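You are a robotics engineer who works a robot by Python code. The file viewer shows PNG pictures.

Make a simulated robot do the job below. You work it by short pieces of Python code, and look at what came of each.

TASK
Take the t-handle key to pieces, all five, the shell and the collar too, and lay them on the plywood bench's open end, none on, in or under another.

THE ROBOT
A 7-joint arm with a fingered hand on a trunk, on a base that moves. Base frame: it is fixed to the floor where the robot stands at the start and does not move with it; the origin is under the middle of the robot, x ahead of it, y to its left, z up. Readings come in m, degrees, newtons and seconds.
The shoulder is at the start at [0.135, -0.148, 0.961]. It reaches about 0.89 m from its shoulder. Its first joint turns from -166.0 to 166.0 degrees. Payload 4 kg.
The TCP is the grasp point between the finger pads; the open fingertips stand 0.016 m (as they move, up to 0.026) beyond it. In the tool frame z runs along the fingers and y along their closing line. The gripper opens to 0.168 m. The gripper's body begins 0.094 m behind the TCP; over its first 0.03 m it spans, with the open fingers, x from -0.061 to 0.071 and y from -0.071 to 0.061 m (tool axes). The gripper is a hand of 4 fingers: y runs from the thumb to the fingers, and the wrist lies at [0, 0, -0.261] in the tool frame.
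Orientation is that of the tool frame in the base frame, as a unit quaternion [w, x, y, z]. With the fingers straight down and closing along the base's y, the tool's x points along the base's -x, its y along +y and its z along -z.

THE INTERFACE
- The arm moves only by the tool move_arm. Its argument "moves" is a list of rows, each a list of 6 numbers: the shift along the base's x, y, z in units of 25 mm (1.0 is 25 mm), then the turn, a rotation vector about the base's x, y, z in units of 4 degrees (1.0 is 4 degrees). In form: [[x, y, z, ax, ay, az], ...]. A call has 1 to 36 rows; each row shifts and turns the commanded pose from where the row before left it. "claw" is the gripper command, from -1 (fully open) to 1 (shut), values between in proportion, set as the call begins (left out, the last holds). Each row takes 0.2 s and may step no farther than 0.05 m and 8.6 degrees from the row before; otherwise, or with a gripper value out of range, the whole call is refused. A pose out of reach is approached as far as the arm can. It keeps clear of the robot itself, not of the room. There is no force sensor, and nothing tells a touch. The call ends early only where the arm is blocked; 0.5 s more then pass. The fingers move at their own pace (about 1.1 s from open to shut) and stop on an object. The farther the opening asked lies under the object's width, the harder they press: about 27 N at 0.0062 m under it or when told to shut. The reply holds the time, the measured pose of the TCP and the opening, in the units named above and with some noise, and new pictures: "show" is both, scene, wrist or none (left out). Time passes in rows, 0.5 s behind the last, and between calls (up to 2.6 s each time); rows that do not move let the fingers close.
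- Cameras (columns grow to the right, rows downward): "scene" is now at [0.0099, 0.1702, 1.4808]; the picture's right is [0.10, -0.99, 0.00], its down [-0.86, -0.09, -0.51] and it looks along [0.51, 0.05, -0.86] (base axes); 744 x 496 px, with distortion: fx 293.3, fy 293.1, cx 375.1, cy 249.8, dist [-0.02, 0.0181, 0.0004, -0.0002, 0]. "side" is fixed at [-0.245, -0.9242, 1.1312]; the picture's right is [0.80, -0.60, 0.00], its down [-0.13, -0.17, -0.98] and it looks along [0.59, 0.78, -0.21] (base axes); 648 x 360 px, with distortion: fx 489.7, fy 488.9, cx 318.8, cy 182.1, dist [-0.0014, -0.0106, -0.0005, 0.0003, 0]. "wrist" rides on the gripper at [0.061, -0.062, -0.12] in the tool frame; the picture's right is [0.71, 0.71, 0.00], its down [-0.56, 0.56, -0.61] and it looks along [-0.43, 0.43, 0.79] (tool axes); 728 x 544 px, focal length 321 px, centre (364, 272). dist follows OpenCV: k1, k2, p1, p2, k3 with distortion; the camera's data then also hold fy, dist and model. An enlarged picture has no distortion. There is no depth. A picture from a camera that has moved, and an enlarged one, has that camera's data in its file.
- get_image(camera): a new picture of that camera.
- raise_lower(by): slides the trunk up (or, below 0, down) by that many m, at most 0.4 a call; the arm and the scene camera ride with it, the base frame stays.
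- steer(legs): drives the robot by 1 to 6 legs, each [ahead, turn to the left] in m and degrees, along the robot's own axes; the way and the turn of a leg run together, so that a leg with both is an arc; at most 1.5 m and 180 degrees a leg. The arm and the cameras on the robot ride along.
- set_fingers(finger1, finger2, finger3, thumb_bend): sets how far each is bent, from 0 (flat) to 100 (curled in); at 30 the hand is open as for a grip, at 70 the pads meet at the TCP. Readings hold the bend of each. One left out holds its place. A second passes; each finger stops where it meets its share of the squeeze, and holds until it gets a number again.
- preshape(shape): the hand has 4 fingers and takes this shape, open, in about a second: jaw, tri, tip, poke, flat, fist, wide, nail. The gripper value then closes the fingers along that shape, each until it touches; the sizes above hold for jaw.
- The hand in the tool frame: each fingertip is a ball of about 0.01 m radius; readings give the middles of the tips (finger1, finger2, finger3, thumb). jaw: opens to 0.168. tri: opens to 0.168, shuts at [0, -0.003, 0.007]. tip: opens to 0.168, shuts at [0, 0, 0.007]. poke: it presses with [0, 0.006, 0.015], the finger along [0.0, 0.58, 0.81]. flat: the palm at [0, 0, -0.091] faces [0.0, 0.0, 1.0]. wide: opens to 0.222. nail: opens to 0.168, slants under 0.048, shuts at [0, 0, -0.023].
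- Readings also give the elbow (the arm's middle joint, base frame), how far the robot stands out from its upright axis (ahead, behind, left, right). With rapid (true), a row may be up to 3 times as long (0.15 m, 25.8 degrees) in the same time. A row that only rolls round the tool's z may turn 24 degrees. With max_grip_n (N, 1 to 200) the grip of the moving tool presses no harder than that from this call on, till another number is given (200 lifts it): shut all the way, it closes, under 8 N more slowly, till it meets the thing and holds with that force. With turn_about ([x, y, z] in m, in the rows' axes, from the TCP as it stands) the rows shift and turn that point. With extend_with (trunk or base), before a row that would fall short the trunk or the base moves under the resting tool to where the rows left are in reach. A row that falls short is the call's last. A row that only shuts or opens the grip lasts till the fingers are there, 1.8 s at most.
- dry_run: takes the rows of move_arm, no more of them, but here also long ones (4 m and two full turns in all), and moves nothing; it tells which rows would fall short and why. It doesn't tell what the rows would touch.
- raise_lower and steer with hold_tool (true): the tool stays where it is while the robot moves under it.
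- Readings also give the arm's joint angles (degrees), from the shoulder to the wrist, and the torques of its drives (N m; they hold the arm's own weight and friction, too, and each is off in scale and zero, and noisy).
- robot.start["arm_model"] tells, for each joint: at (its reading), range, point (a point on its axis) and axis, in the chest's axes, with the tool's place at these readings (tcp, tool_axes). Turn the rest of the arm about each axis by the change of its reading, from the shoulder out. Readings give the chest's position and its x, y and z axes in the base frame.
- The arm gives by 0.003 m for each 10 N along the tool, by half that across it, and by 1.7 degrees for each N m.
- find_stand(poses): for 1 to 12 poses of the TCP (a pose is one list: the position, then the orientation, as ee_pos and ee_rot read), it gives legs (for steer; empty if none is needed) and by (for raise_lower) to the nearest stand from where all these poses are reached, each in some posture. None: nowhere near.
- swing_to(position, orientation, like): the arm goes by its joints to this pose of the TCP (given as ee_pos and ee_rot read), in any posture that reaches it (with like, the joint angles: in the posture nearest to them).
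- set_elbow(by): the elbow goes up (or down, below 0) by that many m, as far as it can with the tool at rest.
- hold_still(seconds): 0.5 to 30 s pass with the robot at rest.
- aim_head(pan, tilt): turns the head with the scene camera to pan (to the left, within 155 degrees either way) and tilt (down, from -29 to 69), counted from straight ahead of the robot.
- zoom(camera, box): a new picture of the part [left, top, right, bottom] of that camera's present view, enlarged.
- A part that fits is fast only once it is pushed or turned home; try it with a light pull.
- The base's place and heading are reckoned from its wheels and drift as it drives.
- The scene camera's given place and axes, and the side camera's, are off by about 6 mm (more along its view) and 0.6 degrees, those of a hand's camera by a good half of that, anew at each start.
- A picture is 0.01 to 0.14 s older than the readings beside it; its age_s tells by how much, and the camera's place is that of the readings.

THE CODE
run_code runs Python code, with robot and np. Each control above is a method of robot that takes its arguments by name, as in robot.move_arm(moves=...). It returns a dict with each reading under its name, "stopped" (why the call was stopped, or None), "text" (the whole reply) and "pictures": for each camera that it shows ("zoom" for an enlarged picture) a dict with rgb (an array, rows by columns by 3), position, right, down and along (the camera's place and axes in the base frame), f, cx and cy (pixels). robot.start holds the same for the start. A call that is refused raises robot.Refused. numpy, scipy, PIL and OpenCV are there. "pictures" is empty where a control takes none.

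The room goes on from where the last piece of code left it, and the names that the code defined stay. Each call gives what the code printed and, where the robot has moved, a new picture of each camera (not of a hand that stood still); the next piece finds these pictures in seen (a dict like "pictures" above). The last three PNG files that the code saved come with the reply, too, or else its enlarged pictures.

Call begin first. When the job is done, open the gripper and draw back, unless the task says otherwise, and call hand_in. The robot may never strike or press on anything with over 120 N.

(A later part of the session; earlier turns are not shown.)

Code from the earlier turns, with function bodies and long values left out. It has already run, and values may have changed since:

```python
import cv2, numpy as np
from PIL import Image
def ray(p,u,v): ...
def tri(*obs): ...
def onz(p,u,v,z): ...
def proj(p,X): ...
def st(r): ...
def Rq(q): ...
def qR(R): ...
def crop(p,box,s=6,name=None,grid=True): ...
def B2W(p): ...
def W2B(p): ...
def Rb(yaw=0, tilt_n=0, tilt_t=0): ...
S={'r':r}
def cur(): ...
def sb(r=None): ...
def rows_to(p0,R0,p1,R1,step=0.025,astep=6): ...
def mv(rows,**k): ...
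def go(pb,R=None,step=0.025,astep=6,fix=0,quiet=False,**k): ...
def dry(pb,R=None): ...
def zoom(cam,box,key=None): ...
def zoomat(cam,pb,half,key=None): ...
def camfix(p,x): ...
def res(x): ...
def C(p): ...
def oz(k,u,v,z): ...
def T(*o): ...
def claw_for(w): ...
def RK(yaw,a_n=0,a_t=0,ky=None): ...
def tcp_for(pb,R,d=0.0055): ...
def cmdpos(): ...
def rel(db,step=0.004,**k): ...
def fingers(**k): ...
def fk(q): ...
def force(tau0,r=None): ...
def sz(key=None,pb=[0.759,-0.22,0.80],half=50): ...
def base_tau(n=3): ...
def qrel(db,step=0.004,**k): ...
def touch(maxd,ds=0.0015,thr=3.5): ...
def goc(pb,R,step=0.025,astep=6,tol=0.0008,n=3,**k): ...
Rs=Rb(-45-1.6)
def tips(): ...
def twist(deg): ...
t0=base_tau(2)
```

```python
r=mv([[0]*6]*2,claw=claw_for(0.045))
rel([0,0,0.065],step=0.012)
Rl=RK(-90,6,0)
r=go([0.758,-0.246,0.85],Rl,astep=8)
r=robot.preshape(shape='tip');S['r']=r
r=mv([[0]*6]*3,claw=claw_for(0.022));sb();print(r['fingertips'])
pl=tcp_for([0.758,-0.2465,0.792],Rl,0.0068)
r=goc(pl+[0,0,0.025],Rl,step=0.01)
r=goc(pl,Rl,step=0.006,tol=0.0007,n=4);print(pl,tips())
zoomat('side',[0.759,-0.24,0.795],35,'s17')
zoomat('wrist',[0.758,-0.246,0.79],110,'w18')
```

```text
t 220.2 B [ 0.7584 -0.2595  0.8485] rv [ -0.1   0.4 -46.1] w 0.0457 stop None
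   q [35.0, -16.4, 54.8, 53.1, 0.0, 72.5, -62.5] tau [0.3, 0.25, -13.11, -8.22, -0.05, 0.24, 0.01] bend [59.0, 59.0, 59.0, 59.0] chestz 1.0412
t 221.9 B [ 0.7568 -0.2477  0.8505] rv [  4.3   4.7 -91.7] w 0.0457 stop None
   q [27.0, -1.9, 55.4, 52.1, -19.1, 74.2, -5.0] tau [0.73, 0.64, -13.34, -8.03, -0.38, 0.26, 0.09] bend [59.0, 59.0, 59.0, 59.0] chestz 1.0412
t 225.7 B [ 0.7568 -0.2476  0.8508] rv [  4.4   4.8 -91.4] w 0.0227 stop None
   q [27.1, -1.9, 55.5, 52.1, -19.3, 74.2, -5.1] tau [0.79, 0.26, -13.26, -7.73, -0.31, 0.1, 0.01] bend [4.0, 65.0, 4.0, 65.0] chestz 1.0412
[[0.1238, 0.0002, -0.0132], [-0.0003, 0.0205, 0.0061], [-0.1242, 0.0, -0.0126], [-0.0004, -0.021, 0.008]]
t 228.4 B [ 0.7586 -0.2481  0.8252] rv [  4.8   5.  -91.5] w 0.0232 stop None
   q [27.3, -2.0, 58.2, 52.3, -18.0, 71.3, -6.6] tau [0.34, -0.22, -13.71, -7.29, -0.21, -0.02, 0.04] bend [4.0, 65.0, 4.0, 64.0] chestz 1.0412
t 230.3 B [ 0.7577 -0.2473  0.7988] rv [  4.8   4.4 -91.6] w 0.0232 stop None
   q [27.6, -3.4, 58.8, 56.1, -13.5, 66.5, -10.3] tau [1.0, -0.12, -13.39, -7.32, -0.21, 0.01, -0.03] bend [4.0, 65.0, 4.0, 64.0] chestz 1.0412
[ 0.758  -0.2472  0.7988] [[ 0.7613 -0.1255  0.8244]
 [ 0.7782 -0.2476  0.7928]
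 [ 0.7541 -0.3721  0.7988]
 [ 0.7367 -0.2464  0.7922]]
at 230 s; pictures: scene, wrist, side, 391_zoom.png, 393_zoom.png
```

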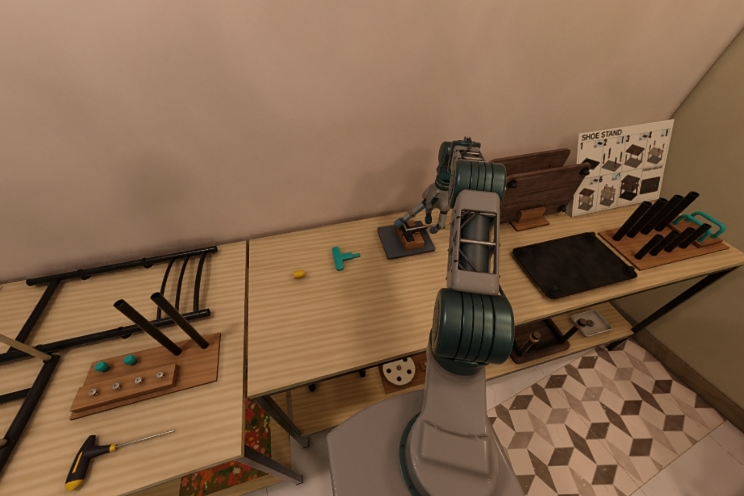

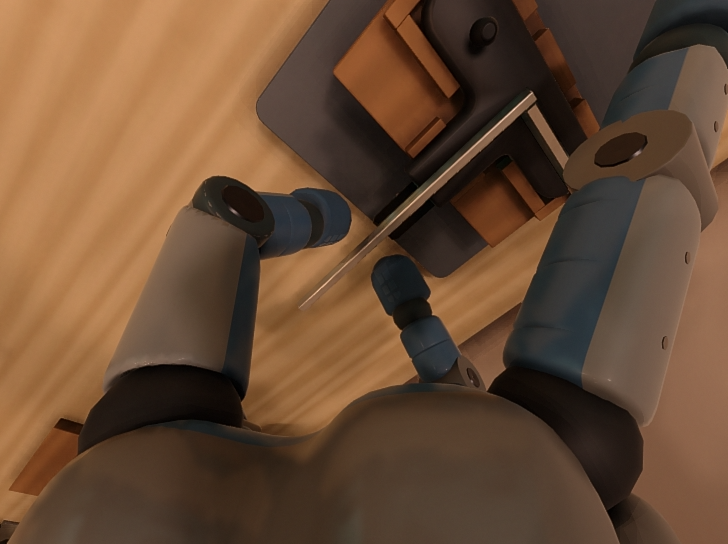

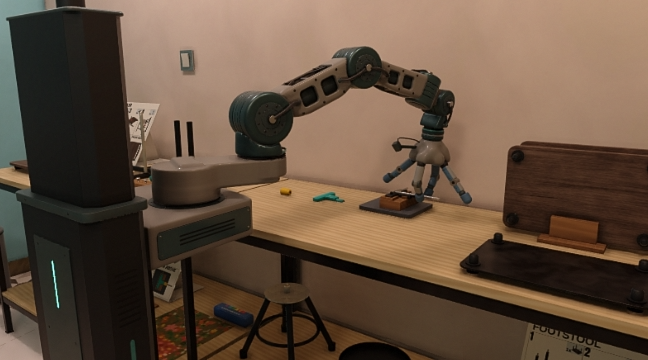

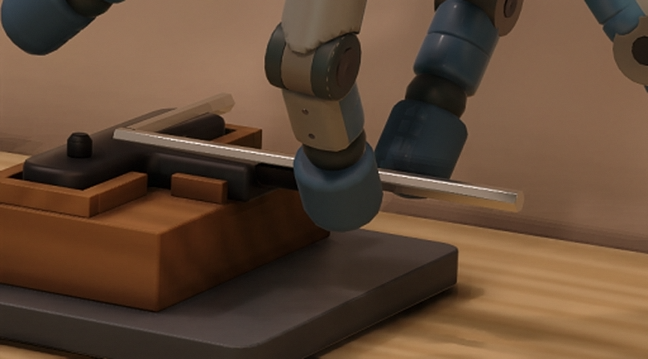

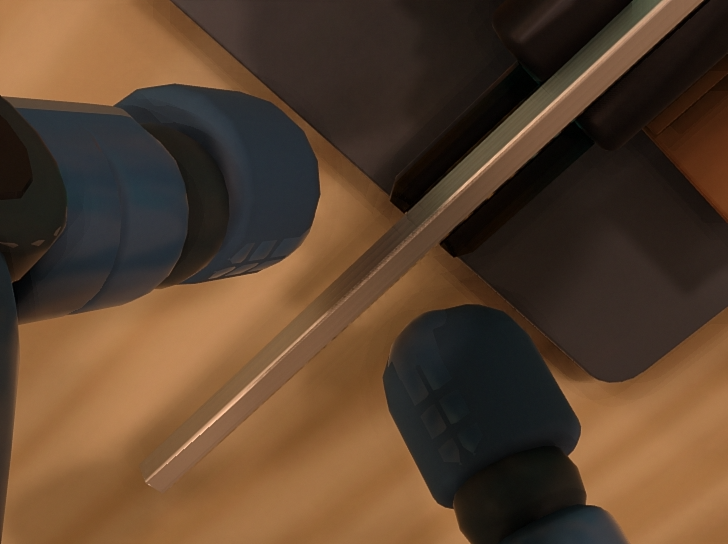

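```python
r=mv([[0]*6]*4,claw=1,max_grip_n=7);sb();print(tips(),r['fingertips'])
zoomat('side',[0.759,-0.24,0.795],35,'s17')
zoomat('wrist',[0.758,-0.246,0.79],110,'w18')
```

```text
t 232.2 B [ 0.7575 -0.2473  0.7987] rv [  4.8   4.4 -91.6] w 0.0051 stop None
   q [27.7, -3.4, 58.9, 56.1, -13.5, 66.5, -10.3] tau [0.93, 0.17, -13.61, -7.73, -0.34, 0.11, 0.05] bend [20.0, 70.0, 20.0, 69.0] chestz 1.0412
[[ 0.7608 -0.143   0.8078]
 [ 0.7691 -0.2463  0.7929]
 [ 0.7545 -0.3514  0.7857]
 [ 0.7477 -0.246   0.7935]] [[0.1047, 0.0003, 0.0015], [0.0007, 0.0116, 0.0059], [-0.105, 0.0, 0.0024], [0.0005, -0.0098, 0.0052]]
at 232 s; pictures: scene, wrist, side, 397_zoom.png, 399_zoom.png
```

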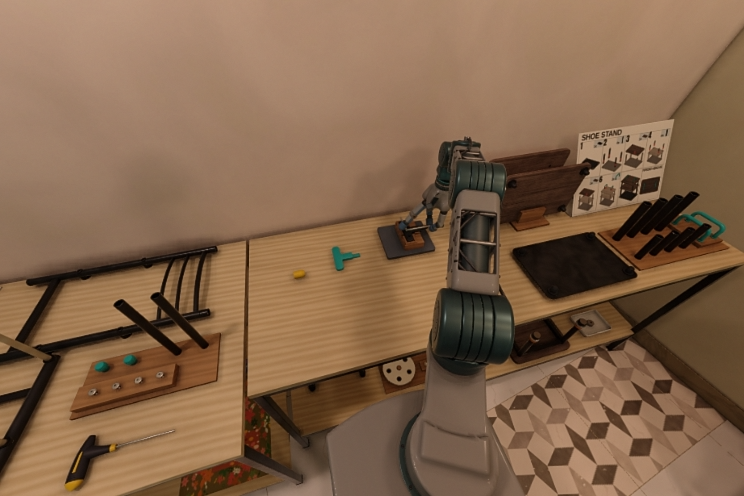

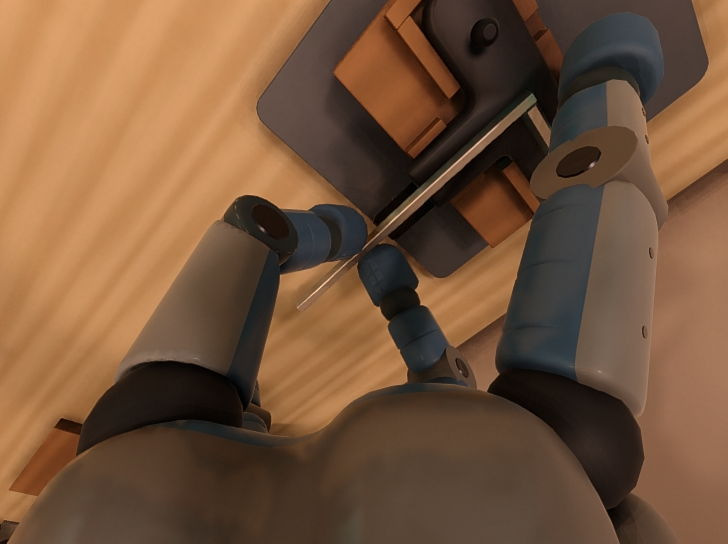

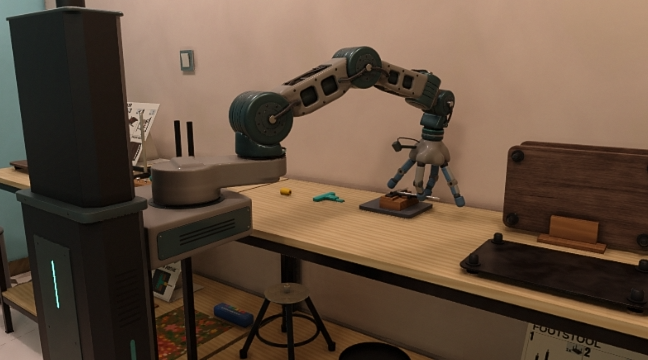

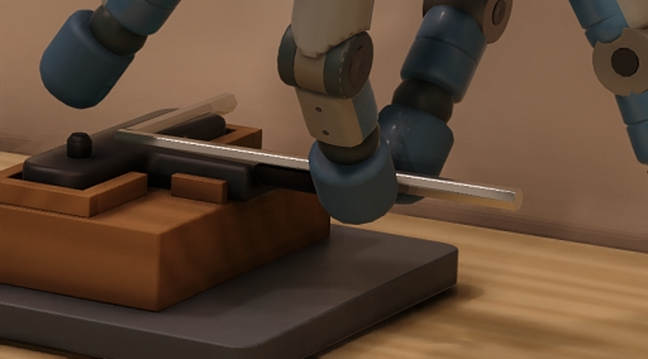

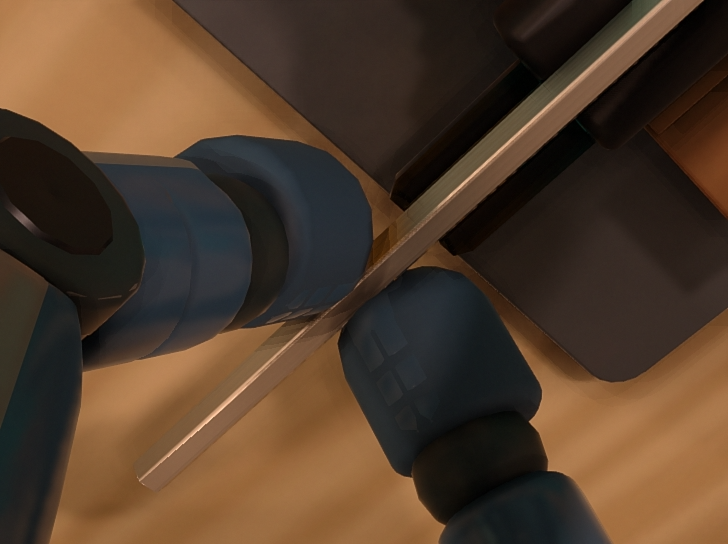

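```python
rel([0,0,0.006],step=0.0015);print(tips())
zoomat('side',[0.759,-0.24,0.795],35,'s17')
r=robot.hold_still(seconds=2);S['r']=r;sb()
zoomat('side',[0.759,-0.24,0.795],35,'s17')
zoomat('wrist',[0.758,-0.246,0.795],110,'w18')
```

```text
t 233.3 B [ 0.7587 -0.2463  0.8056] rv [  4.8   4.4 -91.6] w 0.0051 stop None
   q [27.5, -3.3, 58.3, 56.0, -13.8, 67.2, -9.9] tau [0.35, 0.04, -13.48, -7.83, -0.51, 0.22, 0.07] bend [27.0, 70.0, 27.0, 69.0] chestz 1.0412
[[ 0.761  -0.1488  0.8102]
 [ 0.7704 -0.2453  0.7998]
 [ 0.7564 -0.3421  0.7911]
 [ 0.749  -0.245   0.8004]]
t 235.3 B [ 0.7588 -0.2462  0.8054] rv [  4.8   4.4 -91.6] w 0.0051 stop None
   q [27.5, -3.3, 58.3, 55.9, -13.8, 67.2, -9.9] tau [0.51, 0.06, -13.32, -7.72, -0.42, 0.14, 0.03] bend [27.0, 70.0, 27.0, 69.0] chestz 1.0412
at 235 s; pictures: scene, wrist, side, 403_zoom.png, 406_zoom.png, 408_zoom.png
```

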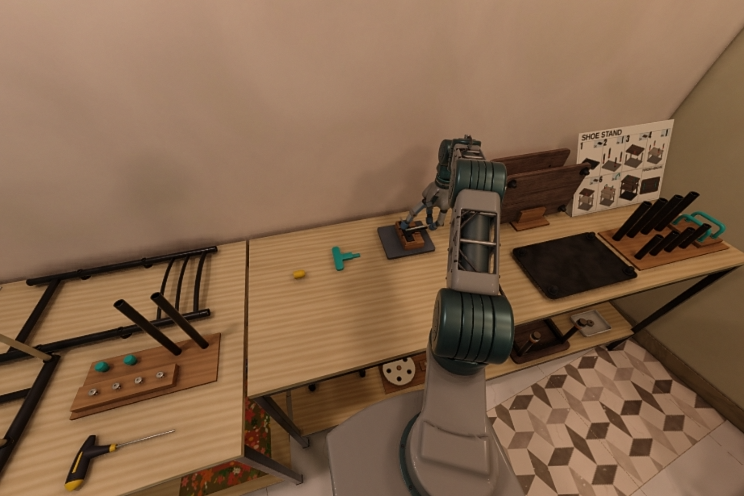

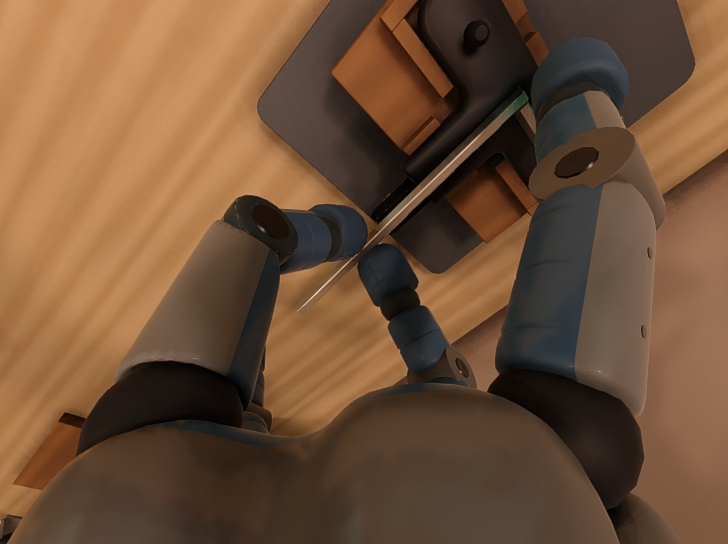

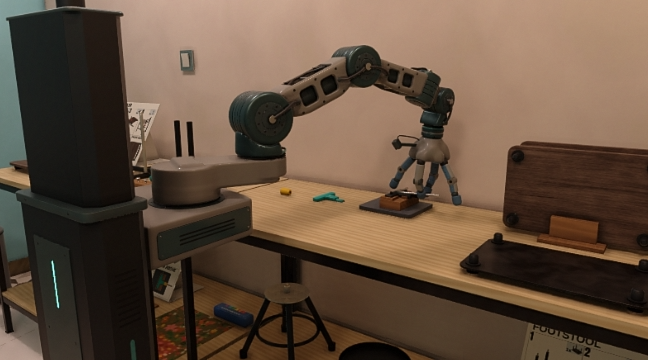

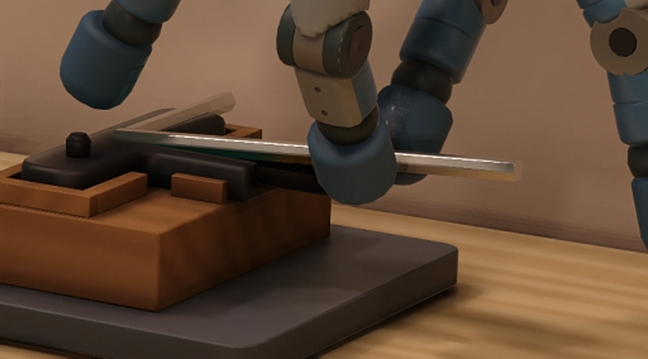

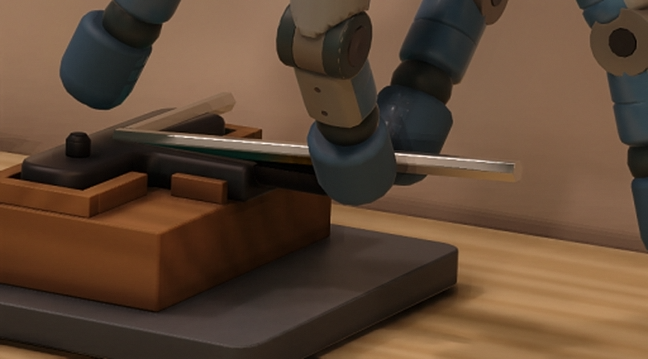

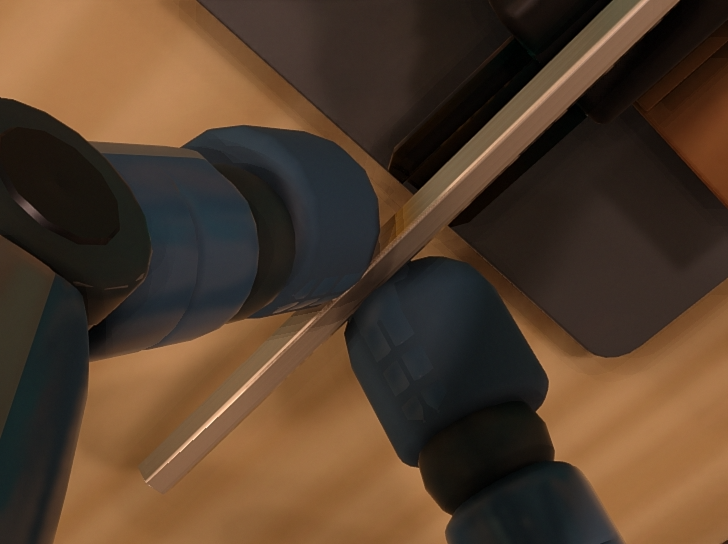

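```python
rel([-0.0005,0,-0.004],step=0.0015)
r=mv([[0]*6]*3,claw=1,max_grip_n=18);sb();print(tips())
fingers(finger1=0,finger3=0)
zoomat('side',[0.759,-0.24,0.795],35,'s17')
rel([0,0,0.007],step=0.0015);print(tips())
zoomat('side',[0.759,-0.24,0.795],35,'s17')
zoomat('wrist',[0.758,-0.246,0.795],110,'w18')
```

```text
t 236.3 B [ 0.757  -0.2467  0.8005] rv [  4.8   4.4 -91.6] w 0.0051 stop None
   q [27.6, -3.4, 58.4, 56.5, -13.5, 66.6, -10.2] tau [0.83, 0.1, -13.47, -7.44, -0.28, 0.02, -0.01] bend [27.0, 70.0, 27.0, 69.0] chestz 1.0412
t 237.4 B [ 0.7569 -0.2467  0.8008] rv [  4.8   4.4 -91.6] w 0.0001 stop None
   q [27.6, -3.4, 58.3, 56.5, -13.5, 66.6, -10.2] tau [0.64, 0.25, -13.14, -7.42, -0.34, 0.11, 0.06] bend [16.0, 71.0, 17.0, 71.0] chestz 1.0412
[[ 0.7598 -0.1364  0.814 ]
 [ 0.7644 -0.2459  0.7946]
 [ 0.7533 -0.3566  0.7917]
 [ 0.7497 -0.2457  0.7946]]
t 238.5 B [ 0.757  -0.2466  0.8007] rv [  4.8   4.4 -91.6] w 0.1127 stop None
   q [27.6, -3.4, 58.3, 56.5, -13.5, 66.6, -10.2] tau [0.61, 0.2, -13.29, -7.11, -0.34, 0.2, 0.01] bend [0.0, 71.0, 3.0, 70.0] chestz 1.0412
   [[0.1259, -0.0003, -0.0162], [0.0, 0.006, 0.0056], [-0.1254, -0.0001, -0.0131], [0.0004, -0.0059, 0.0058]]
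t 239.7 B [ 0.757  -0.2454  0.8083] rv [  4.8   4.4 -91.6] w 0.1127 stop None
   q [27.6, -3.3, 57.8, 56.3, -14.0, 67.3, -9.8] tau [0.54, 0.38, -13.24, -7.81, -0.47, 0.24, 0.08] bend [0.0, 71.0, 3.0, 70.0] chestz 1.0412
[[ 0.7602 -0.1218  0.8371]
 [ 0.763  -0.245   0.8027]
 [ 0.7533 -0.3715  0.8087]
 [ 0.7511 -0.2443  0.8026]]
at 240 s; pictures: scene, wrist, side, 414_zoom.png, 417_zoom.png, 419_zoom.png
```

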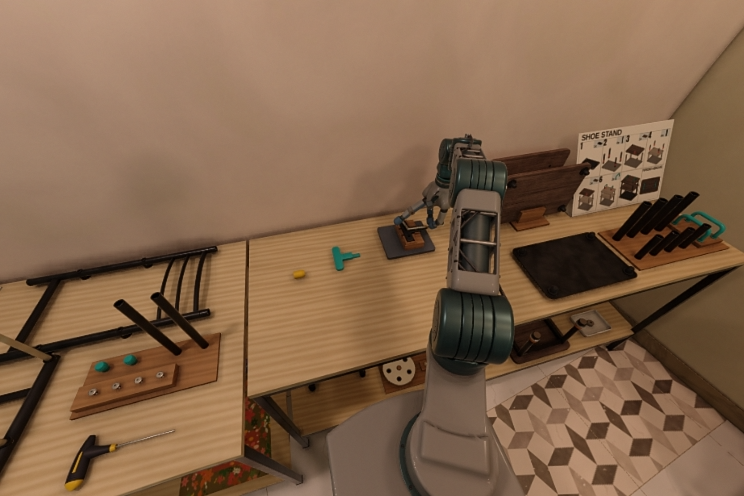

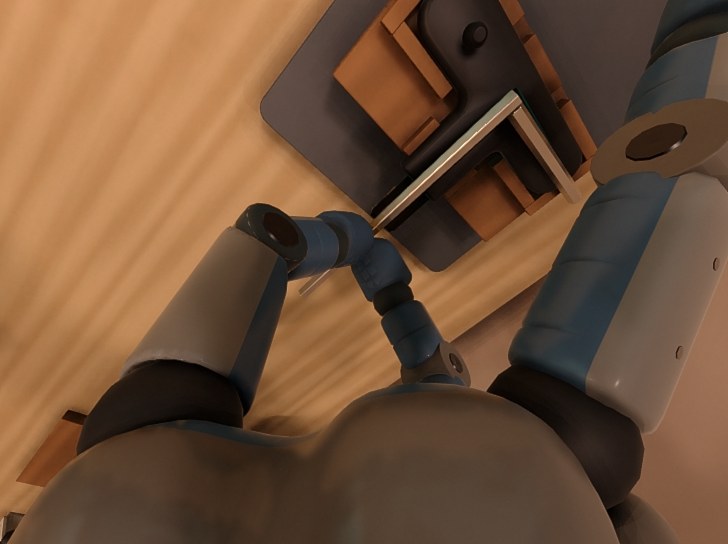

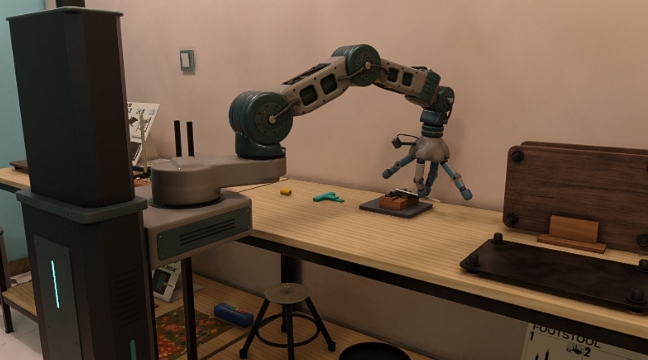

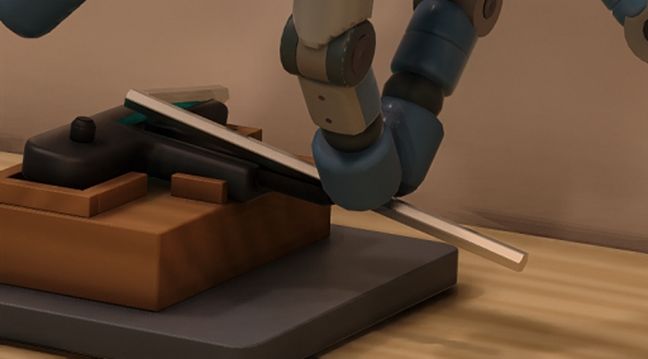

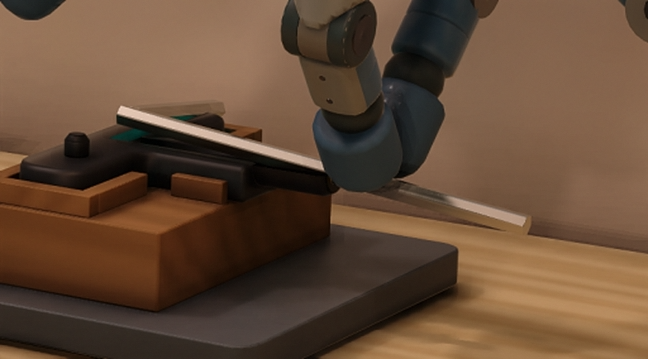

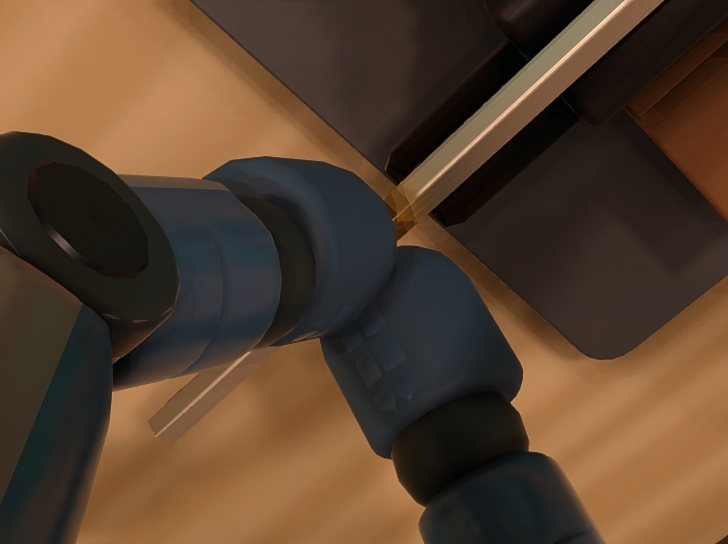

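```python
rel([0,0,0.012],step=0.0015)
r=mv([[0]*6]*3,claw=claw_for(0.06),max_grip_n=7)
rel([0,0,0.03],step=0.008)
zoomat('side',[0.759,-0.21,0.79],40,'s19')
r=robot.preshape(shape='jaw');S['r']=r
r=go([0.765,-0.2,0.84],Rb(-135),astep=8)
zoomat('wrist',[0.77,-0.19,0.79],150,'w19')
r=go([0.74,-0.17,0.83],Rb(-45),astep=8)
zoomat('wrist',[0.755,-0.17,0.79],110,'w20')
```

```text
t 241.7 B [ 0.7559 -0.2463  0.8187] rv [  4.8   4.4 -91.6] w 0.1127 stop None
   q [27.5, -3.0, 56.5, 56.2, -14.8, 68.7, -9.2] tau [0.61, -0.01, -13.48, -7.36, -0.22, -0.01, 0.02] bend [0.0, 71.0, 3.0, 70.0] chestz 1.0412
t 244.3 B [ 0.7572 -0.2456  0.8492] rv [  4.8   4.4 -91.6] w 0.0583 stop None
   q [26.9, -1.7, 54.6, 53.6, -18.5, 73.1, -6.0] tau [0.61, 0.73, -13.11, -8.06, -0.42, 0.22, 0.06] bend [5.0, 56.0, 4.0, 56.0] chestz 1.0412
t 246.9 B [ 0.7665 -0.2019  0.8403] rv [   0.3    0.1 -135.3] w 0.1671 stop None
   q [19.9, -3.0, 49.5, 64.6, -0.4, 65.8, 28.7] tau [0.04, 0.22, -12.73, -7.89, -0.07, 0.2, 0.06] bend [30.0, 30.0, 30.0, 29.0] chestz 1.0418
t 249.7 B [ 0.7369 -0.1682  0.8299] rv [ -0.1  -0.1 -44.6] w 0.1671 stop None
   q [29.1, -18.4, 43.2, 78.1, 0.1, 58.6, -56.4] tau [0.48, 0.4, -11.92, -7.58, -0.03, 0.22, 0.06] bend [30.0, 30.0, 30.0, 29.0] chestz 1.0418
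at 250 s; pictures: scene, wrist, side, 425_zoom.png, 429_zoom.png, 432_zoom.png
```

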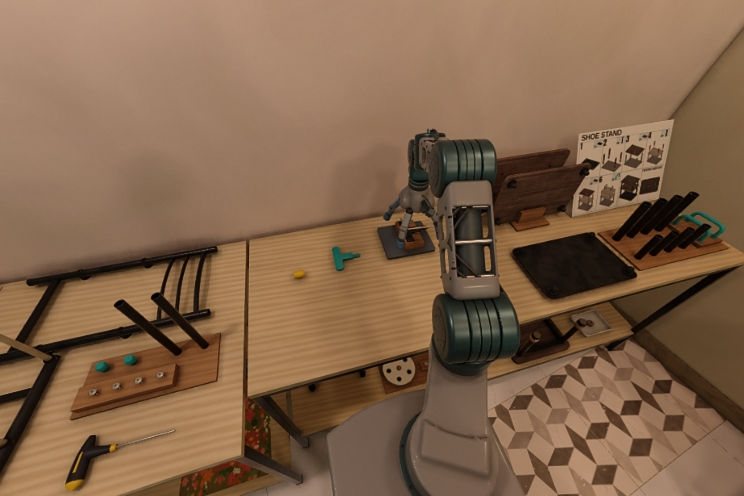

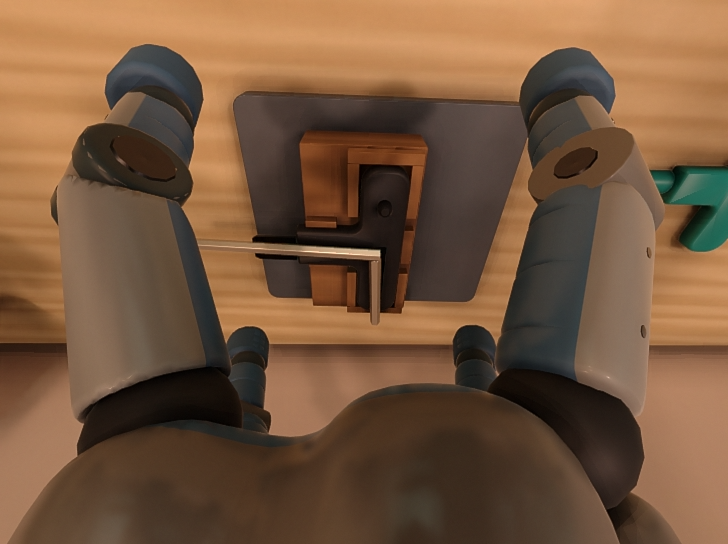

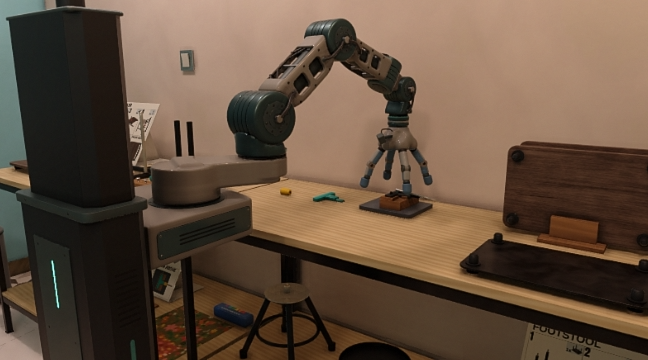

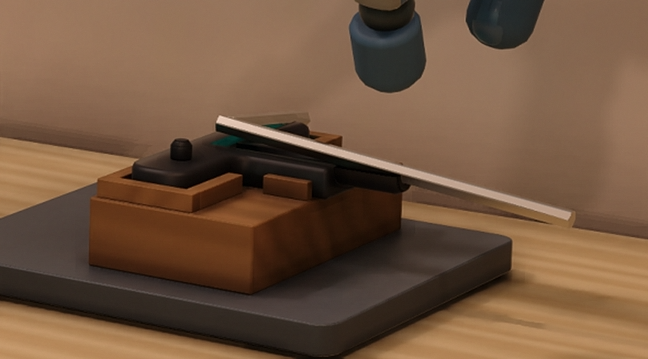

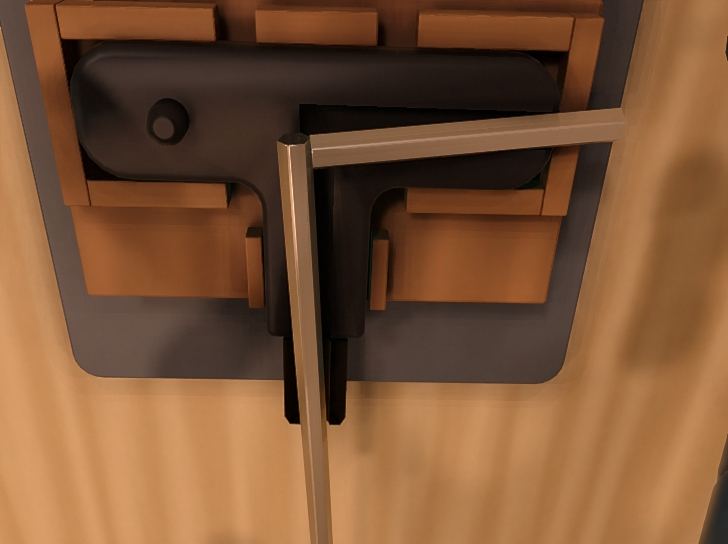

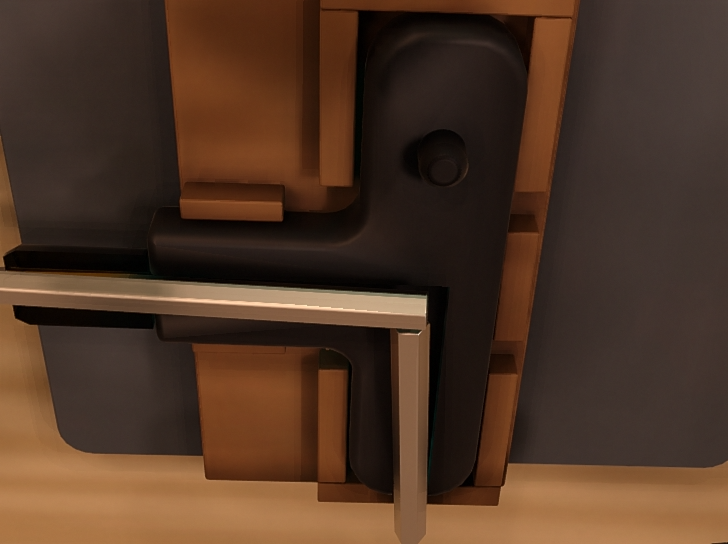

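```python
r=go([0.72,-0.2,0.87],Rb(-90),astep=8)
r=robot.preshape(shape='nail');S['r']=r;print(r['fingertips'],r['bend'],r['gripper_width'])
r=go([0.70,-0.2,0.87],Rb(-53),astep=8)
ims=[]
for w in [0.048,0.03,0.017,0.007]:
    r=mv([[0]*6]*3,claw=claw_for(w),max_grip_n=5);print(w,r['gripper_width'],r['fingertips'],r['bend'])
    ims.append(zoomat('side',[0.70,-0.2,0.885],35,'sn%d'%int(w*1000))['rgb'])
Image.fromarray(np.vstack([np.hstack(ims[:2]),np.hstack(ims[2:])])).save('seq.png')
```

```text
t 251.3 B [ 0.7204 -0.2014  0.8716] rv [ -0.2  -0.4 -90.4] w 0.1671 stop None
   q [28.5, -13.3, 37.0, 79.9, 0.6, 62.9, -15.3] tau [0.39, 0.14, -11.23, -7.57, 0.07, 0.24, -0.01] bend [30.0, 30.0, 30.0, 29.0] chestz 1.0416
[[0.1219, 0.0006, -0.0101], [0.0003, 0.0933, 0.0069], [-0.1235, 0.0005, -0.011], [-0.0005, -0.0935, 0.0055]] [6.0, 30.0, 6.0, 29.0] 0.1673
t 253.6 B [ 0.7003 -0.1985  0.8684] rv [  0.3   0.2 -52.8] w 0.1673 stop None
   q [33.6, -19.5, 34.3, 85.0, -0.3, 60.8, -51.2] tau [0.9, 0.15, -10.89, -7.1, -0.19, 0.13, 0.01] bend [5.0, 30.0, 5.0, 29.0] chestz 1.0416
0.048 0.0482 [[0.1242, 0.0004, -0.013], [0.0, 0.0326, -0.023], [-0.1235, -0.0002, -0.0134], [-0.0003, -0.0336, -0.0216]] [5.0, 64.0, 5.0, 45.0]
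0.03 0.0296 [[0.1225, 0.0006, -0.0109], [-0.0002, 0.0242, -0.0248], [-0.1223, 0.0002, -0.011], [0.0003, -0.0244, -0.0235]] [6.0, 71.0, 6.0, 45.0]
0.017 0.0168 [[0.1218, 0.0, -0.0113], [-0.0001, 0.017, -0.0238], [-0.1223, 0.0002, -0.011], [-0.0001, -0.0173, -0.024]] [7.0, 74.0, 7.0, 52.0]
0.007 0.0074 [[0.1218, 0.0, -0.0113], [0.0002, 0.0119, -0.0242], [-0.1223, 0.0002, -0.011], [0.0003, -0.0127, -0.024]] [7.0, 77.0, 7.0, 55.0]
at 262 s; pictures: scene, wrist, side, seq.png
```

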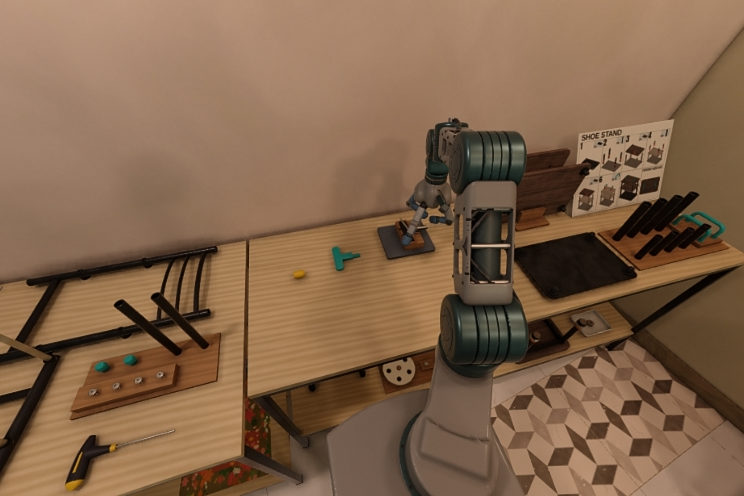

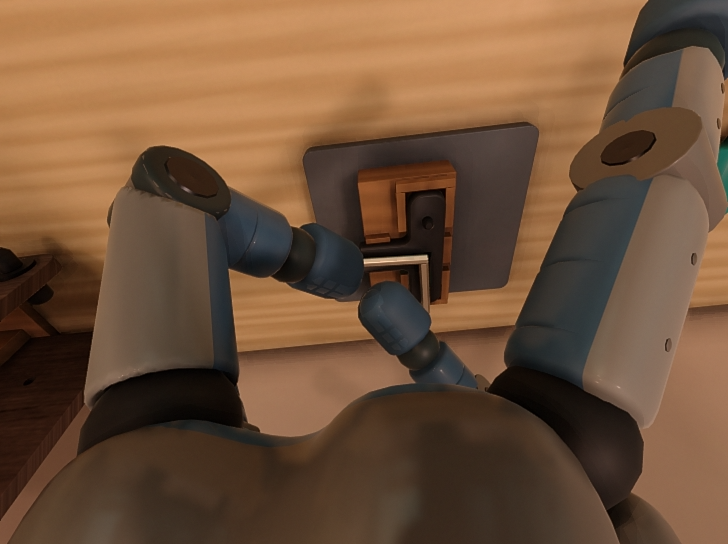

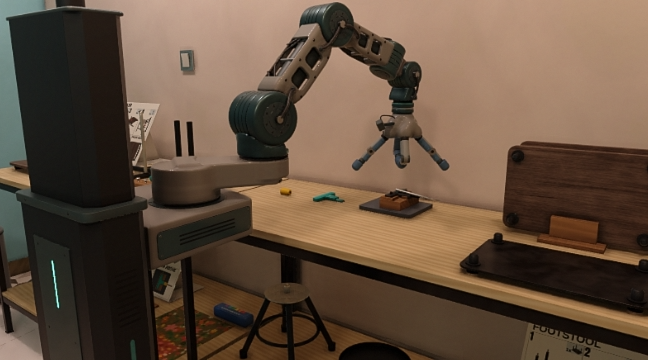

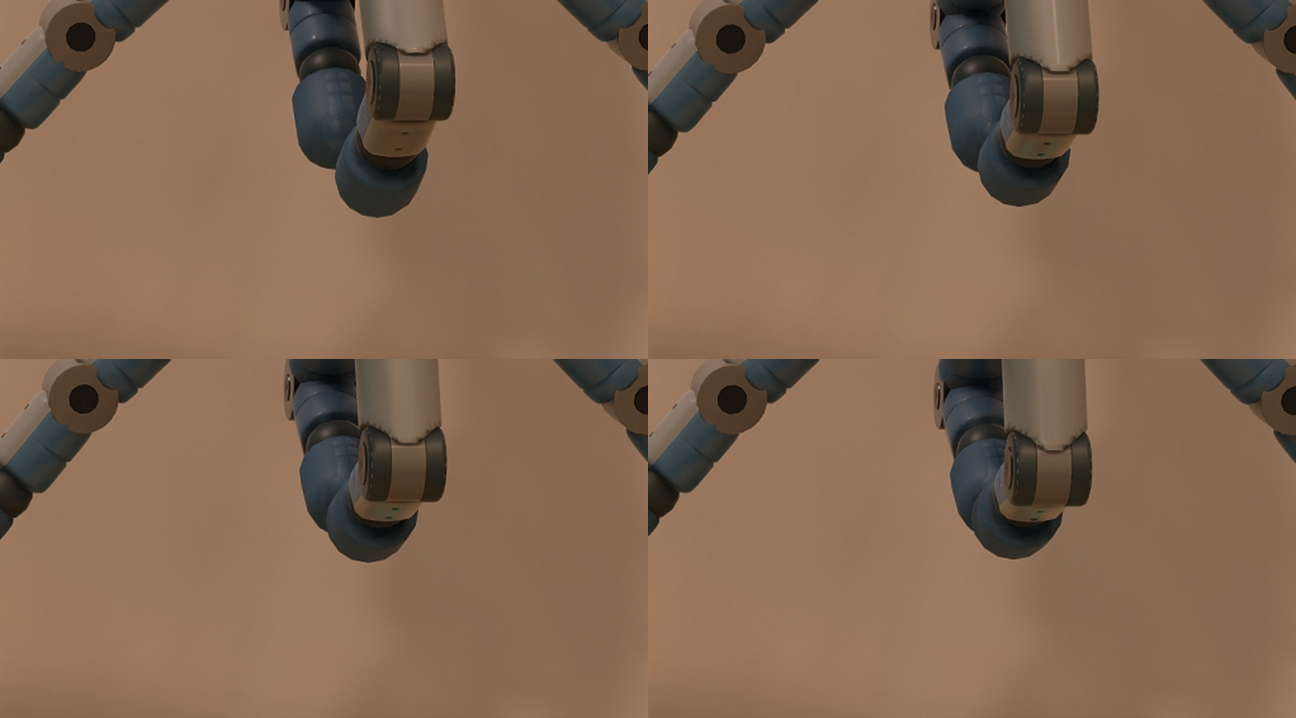

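```python
r=go([0.70,-0.2,0.87],Rb(-122),astep=8,claw=claw_for(0.017));print(r['fingertips'])
zoomat('side',[0.70,-0.2,0.895],30,'sn')
zoom('wrist',[290,230,440,342],'wn')
```

```text
t 264.0 B [ 0.7003 -0.2004  0.8709] rv [   0.2    0.4 -122. ] w 0.0168 stop None
   q [24.8, -7.2, 32.8, 87.1, -0.5, 60.0, 14.7] tau [0.46, 0.51, -10.97, -7.0, -0.16, -0.04, 0.01] bend [5.0, 74.0, 5.0, 51.0] chestz 1.0416
[[0.1234, 0.0003, -0.013], [0.0, 0.0182, -0.0226], [-0.1244, 0.0004, -0.0135], [-0.0002, -0.0176, -0.0234]]
at 264 s; pictures: scene, wrist, side, 452_zoom.png, 453_zoom.png
```

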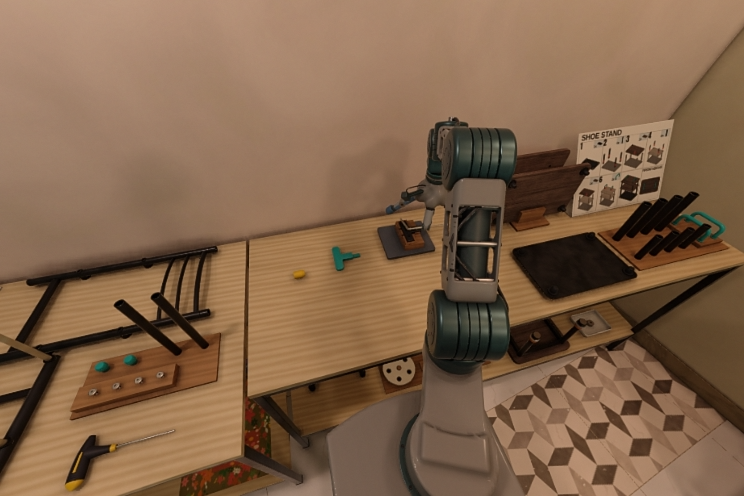

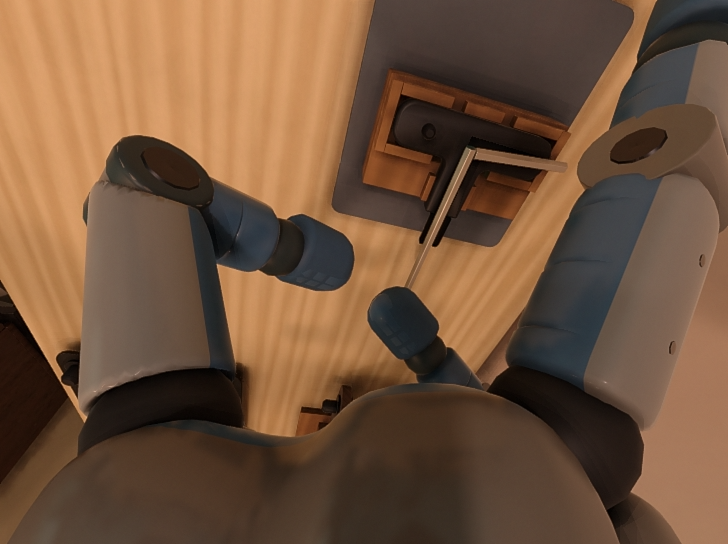

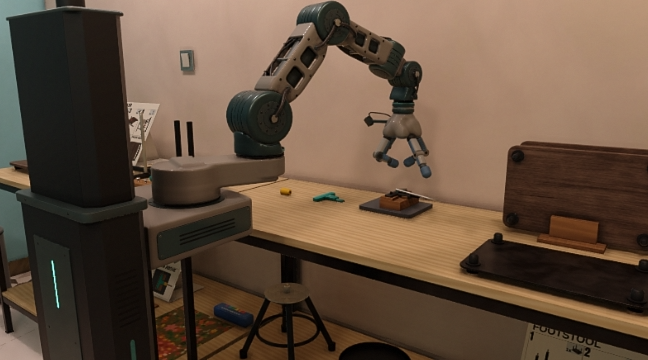

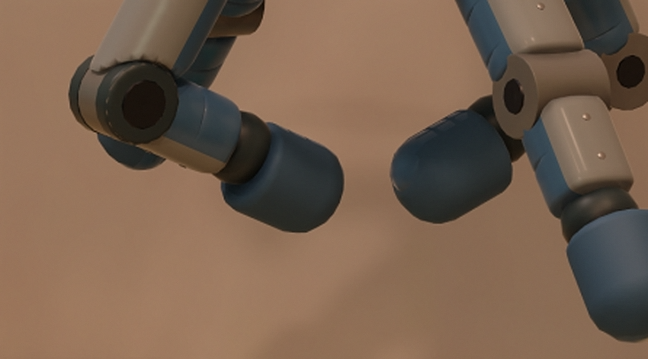

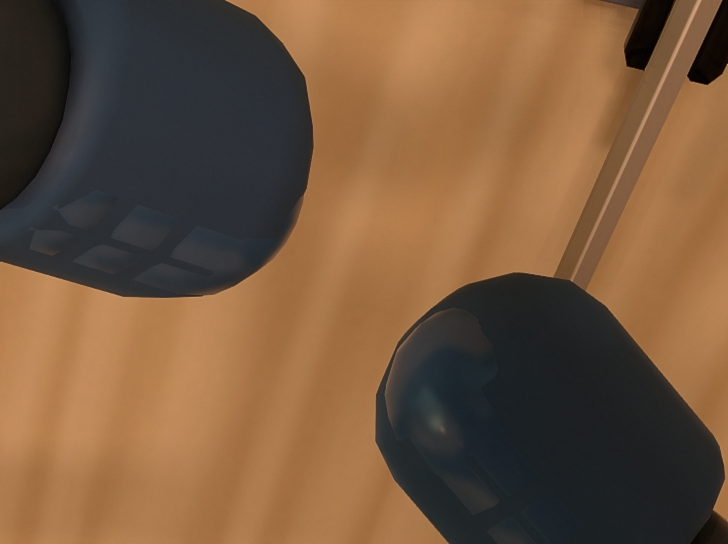

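```python
def line3(k1,a1,b1,k2,a2,b2):
    N=[];c=[]
    for k,a,b in [(k1,a1,b1),(k2,a2,b2)]:
        o,d1=ray(C(k),*a);_,d2=ray(C(k),*b);n=np.cross(d1,d2);n/=np.linalg.norm(n);N.append(W2B(n));c.append(n@o)
    d=np.cross(*N);d/=np.linalg.norm(d);return np.array(N),np.array(c),d
def at(L,axis,val):
    N,c,d=L;e=np.zeros(3);e[axis]=1;return np.linalg.solve(np.vstack([N,e]),np.r_[c,val])
LL=line3('w19',(293,145),(321,540),'w20',(420,311),(5,287))
LS=line3('w19',(320,149),(615,124),'w20',(411,340),(410,530))
print(LL[2],LS[2])
for t in [-0.16,-0.18,-0.2,-0.21,-0.233,-0.25,-0.29]: print(at(LL,1,t))
for n in [0.76,0.78,0.80,0.82]: print(at(LS,0,n))
print(T(('w19',293,139),('w20',427,311)),T(('w19',622,124),('w20',410,538)))
print('peg',T(('w19',163,129),('w20',443,168)))
for n,k,u,v in [('neck near','w19',267,320),('neck far','w19',365,320),('groove far','w19',334,200),('neck end','w20',150,235),('peg l','w19',147,122),('peg r','w19',188,122),('peg l','w20',417,160),('peg r','w20',467,160)]: print(n,oz(k,u,v,0.7915))
```

```text
[ 0.0212 -0.9927 -0.1188] [ 0.9872  0.0348 -0.1555]
[ 0.7561 -0.16    0.8013]
[ 0.7565 -0.18    0.7989]
[ 0.757  -0.2     0.7965]
[ 0.7572 -0.21    0.7953]
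[ 0.7577 -0.233   0.7925]
[ 0.758  -0.25    0.7905]
[ 0.7589 -0.29    0.7857]
[ 0.76   -0.161   0.7993]
[ 0.78   -0.1603  0.7962]
[ 0.8    -0.1596  0.793 ]
[ 0.82   -0.1588  0.7899]
(array([ 0.7561, -0.1585,  0.8012]), array([0., 0.])) (array([ 0.8231, -0.1586,  0.7909]), array([0.0002, 0.0002]))
peg (array([ 0.7306, -0.1571,  0.7987]), array([0.0001, 0.0001]))
neck near [ 0.7475 -0.2022  0.7915]
neck far [ 0.7709 -0.2023  0.7915]
groove far [ 0.7638 -0.1737  0.7915]
neck end [ 0.7475 -0.2059  0.7915]
peg l [ 0.7261 -0.1577  0.7915]
peg r [ 0.7344 -0.1577  0.7915]
peg l [ 0.7329 -0.1607  0.7915]
peg r [ 0.7328 -0.1525  0.7915]
at 264 s; pictures: none, as the robot has not moved
```

```python
Rn=Rb(-90+1.2)
r=go([0.757,-0.201,0.85],Rn,astep=8,claw=claw_for(0.017))
r=goc([0.757,-0.201,0.795],Rn,step=0.01);print(tips())
zoomat('wrist',[0.757,-0.2,0.80],110,'w21')
r=goc([0.757,-0.201,0.784],Rn,step=0.004);print(tips())
t0=base_tau(2)
for i in range(7):
    r=qrel([0,0,-0.0012]);F=force(t0);print('z %.4f'%r['ee_pos'][2],F.round(1),tips()[[1,3]].ravel(),r['bend'])
    if F[2]<-2.5: break
zoomat('side',[0.759,-0.21,0.795],35,'s21')
zoomat('wrist',[0.757,-0.2,0.80],110,'w22')
```

```text
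t 265.4 B [ 0.7564 -0.201   0.8505] rv [ -0.2   0.2 -88.5] w 0.0168 stop None
   q [25.3, -10.2, 47.0, 67.0, 0.2, 66.2, -16.9] tau [0.71, 0.06, -12.65, -7.45, 0.02, 0.01, 0.05] bend [5.0, 74.0, 5.0, 51.0] chestz 1.0417
t 268.6 B [ 0.7558 -0.2006  0.7941] rv [ -0.3   0.  -88.7] w 0.0168 stop None
   q [25.2, -10.0, 52.5, 68.8, 0.2, 58.9, -16.7] tau [0.42, 0.16, -13.04, -6.91, -0.06, 0.07, 0.07] bend [5.0, 74.0, 5.0, 51.0] chestz 1.0416
[[ 0.7534 -0.0772  0.8068]
 [ 0.7741 -0.2002  0.8166]
 [ 0.7591 -0.325   0.8079]
 [ 0.7383 -0.2012  0.8176]]
t 270.2 B [ 0.7569 -0.201   0.7837] rv [  0.4   0.3 -88.7] w 0.0168 stop None
   q [25.3, -9.7, 53.6, 68.8, -0.7, 57.7, -16.3] tau [0.97, 0.53, -12.61, -7.55, -0.19, 0.23, -0.03] bend [5.0, 74.0, 5.0, 51.0] chestz 1.0416
[[ 0.7544 -0.0778  0.7977]
 [ 0.775  -0.2008  0.8063]
 [ 0.7601 -0.3255  0.7962]
 [ 0.7392 -0.2018  0.8071]]
z 0.7832 [ 0.4 -0.2  0.2] [ 0.7762 -0.2007  0.8058  0.7404 -0.2018  0.8066] [5.0, 74.0, 5.0, 51.0]
z 0.7815 [ 0.5 -0.   0.3] [ 0.775  -0.2019  0.8041  0.7393 -0.2029  0.8049] [5.0, 74.0, 5.0, 51.0]
z 0.7800 [ 0.5 -0.1 -1. ] [ 0.7762 -0.2011  0.8026  0.7404 -0.2021  0.8034] [5.0, 74.0, 5.0, 51.0]
z 0.7792 [ 0.4 -0.1  0.1] [ 0.7761 -0.2003  0.8018  0.7403 -0.2013  0.8026] [5.0, 74.0, 5.0, 51.0]
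z 0.7780 [-0.5  0.1 -1.2] [ 0.7759 -0.2013  0.8026  0.7411 -0.2026  0.8014] [5.0, 74.0, 5.0, 51.0]
z 0.7777 [-1.5  0.1 -1.6] [ 0.775  -0.2018  0.8026  0.7397 -0.2023  0.8011] [5.0, 74.0, 5.0, 51.0]
z 0.7775 [-0.5  0.9 -3.1] [ 0.7737 -0.2004  0.8024  0.7395 -0.2016  0.8009] [5.0, 74.0, 5.0, 51.0]
at 274 s; pictures: scene, wrist, side, 461_zoom.png, 474_zoom.png, 476_zoom.png
```

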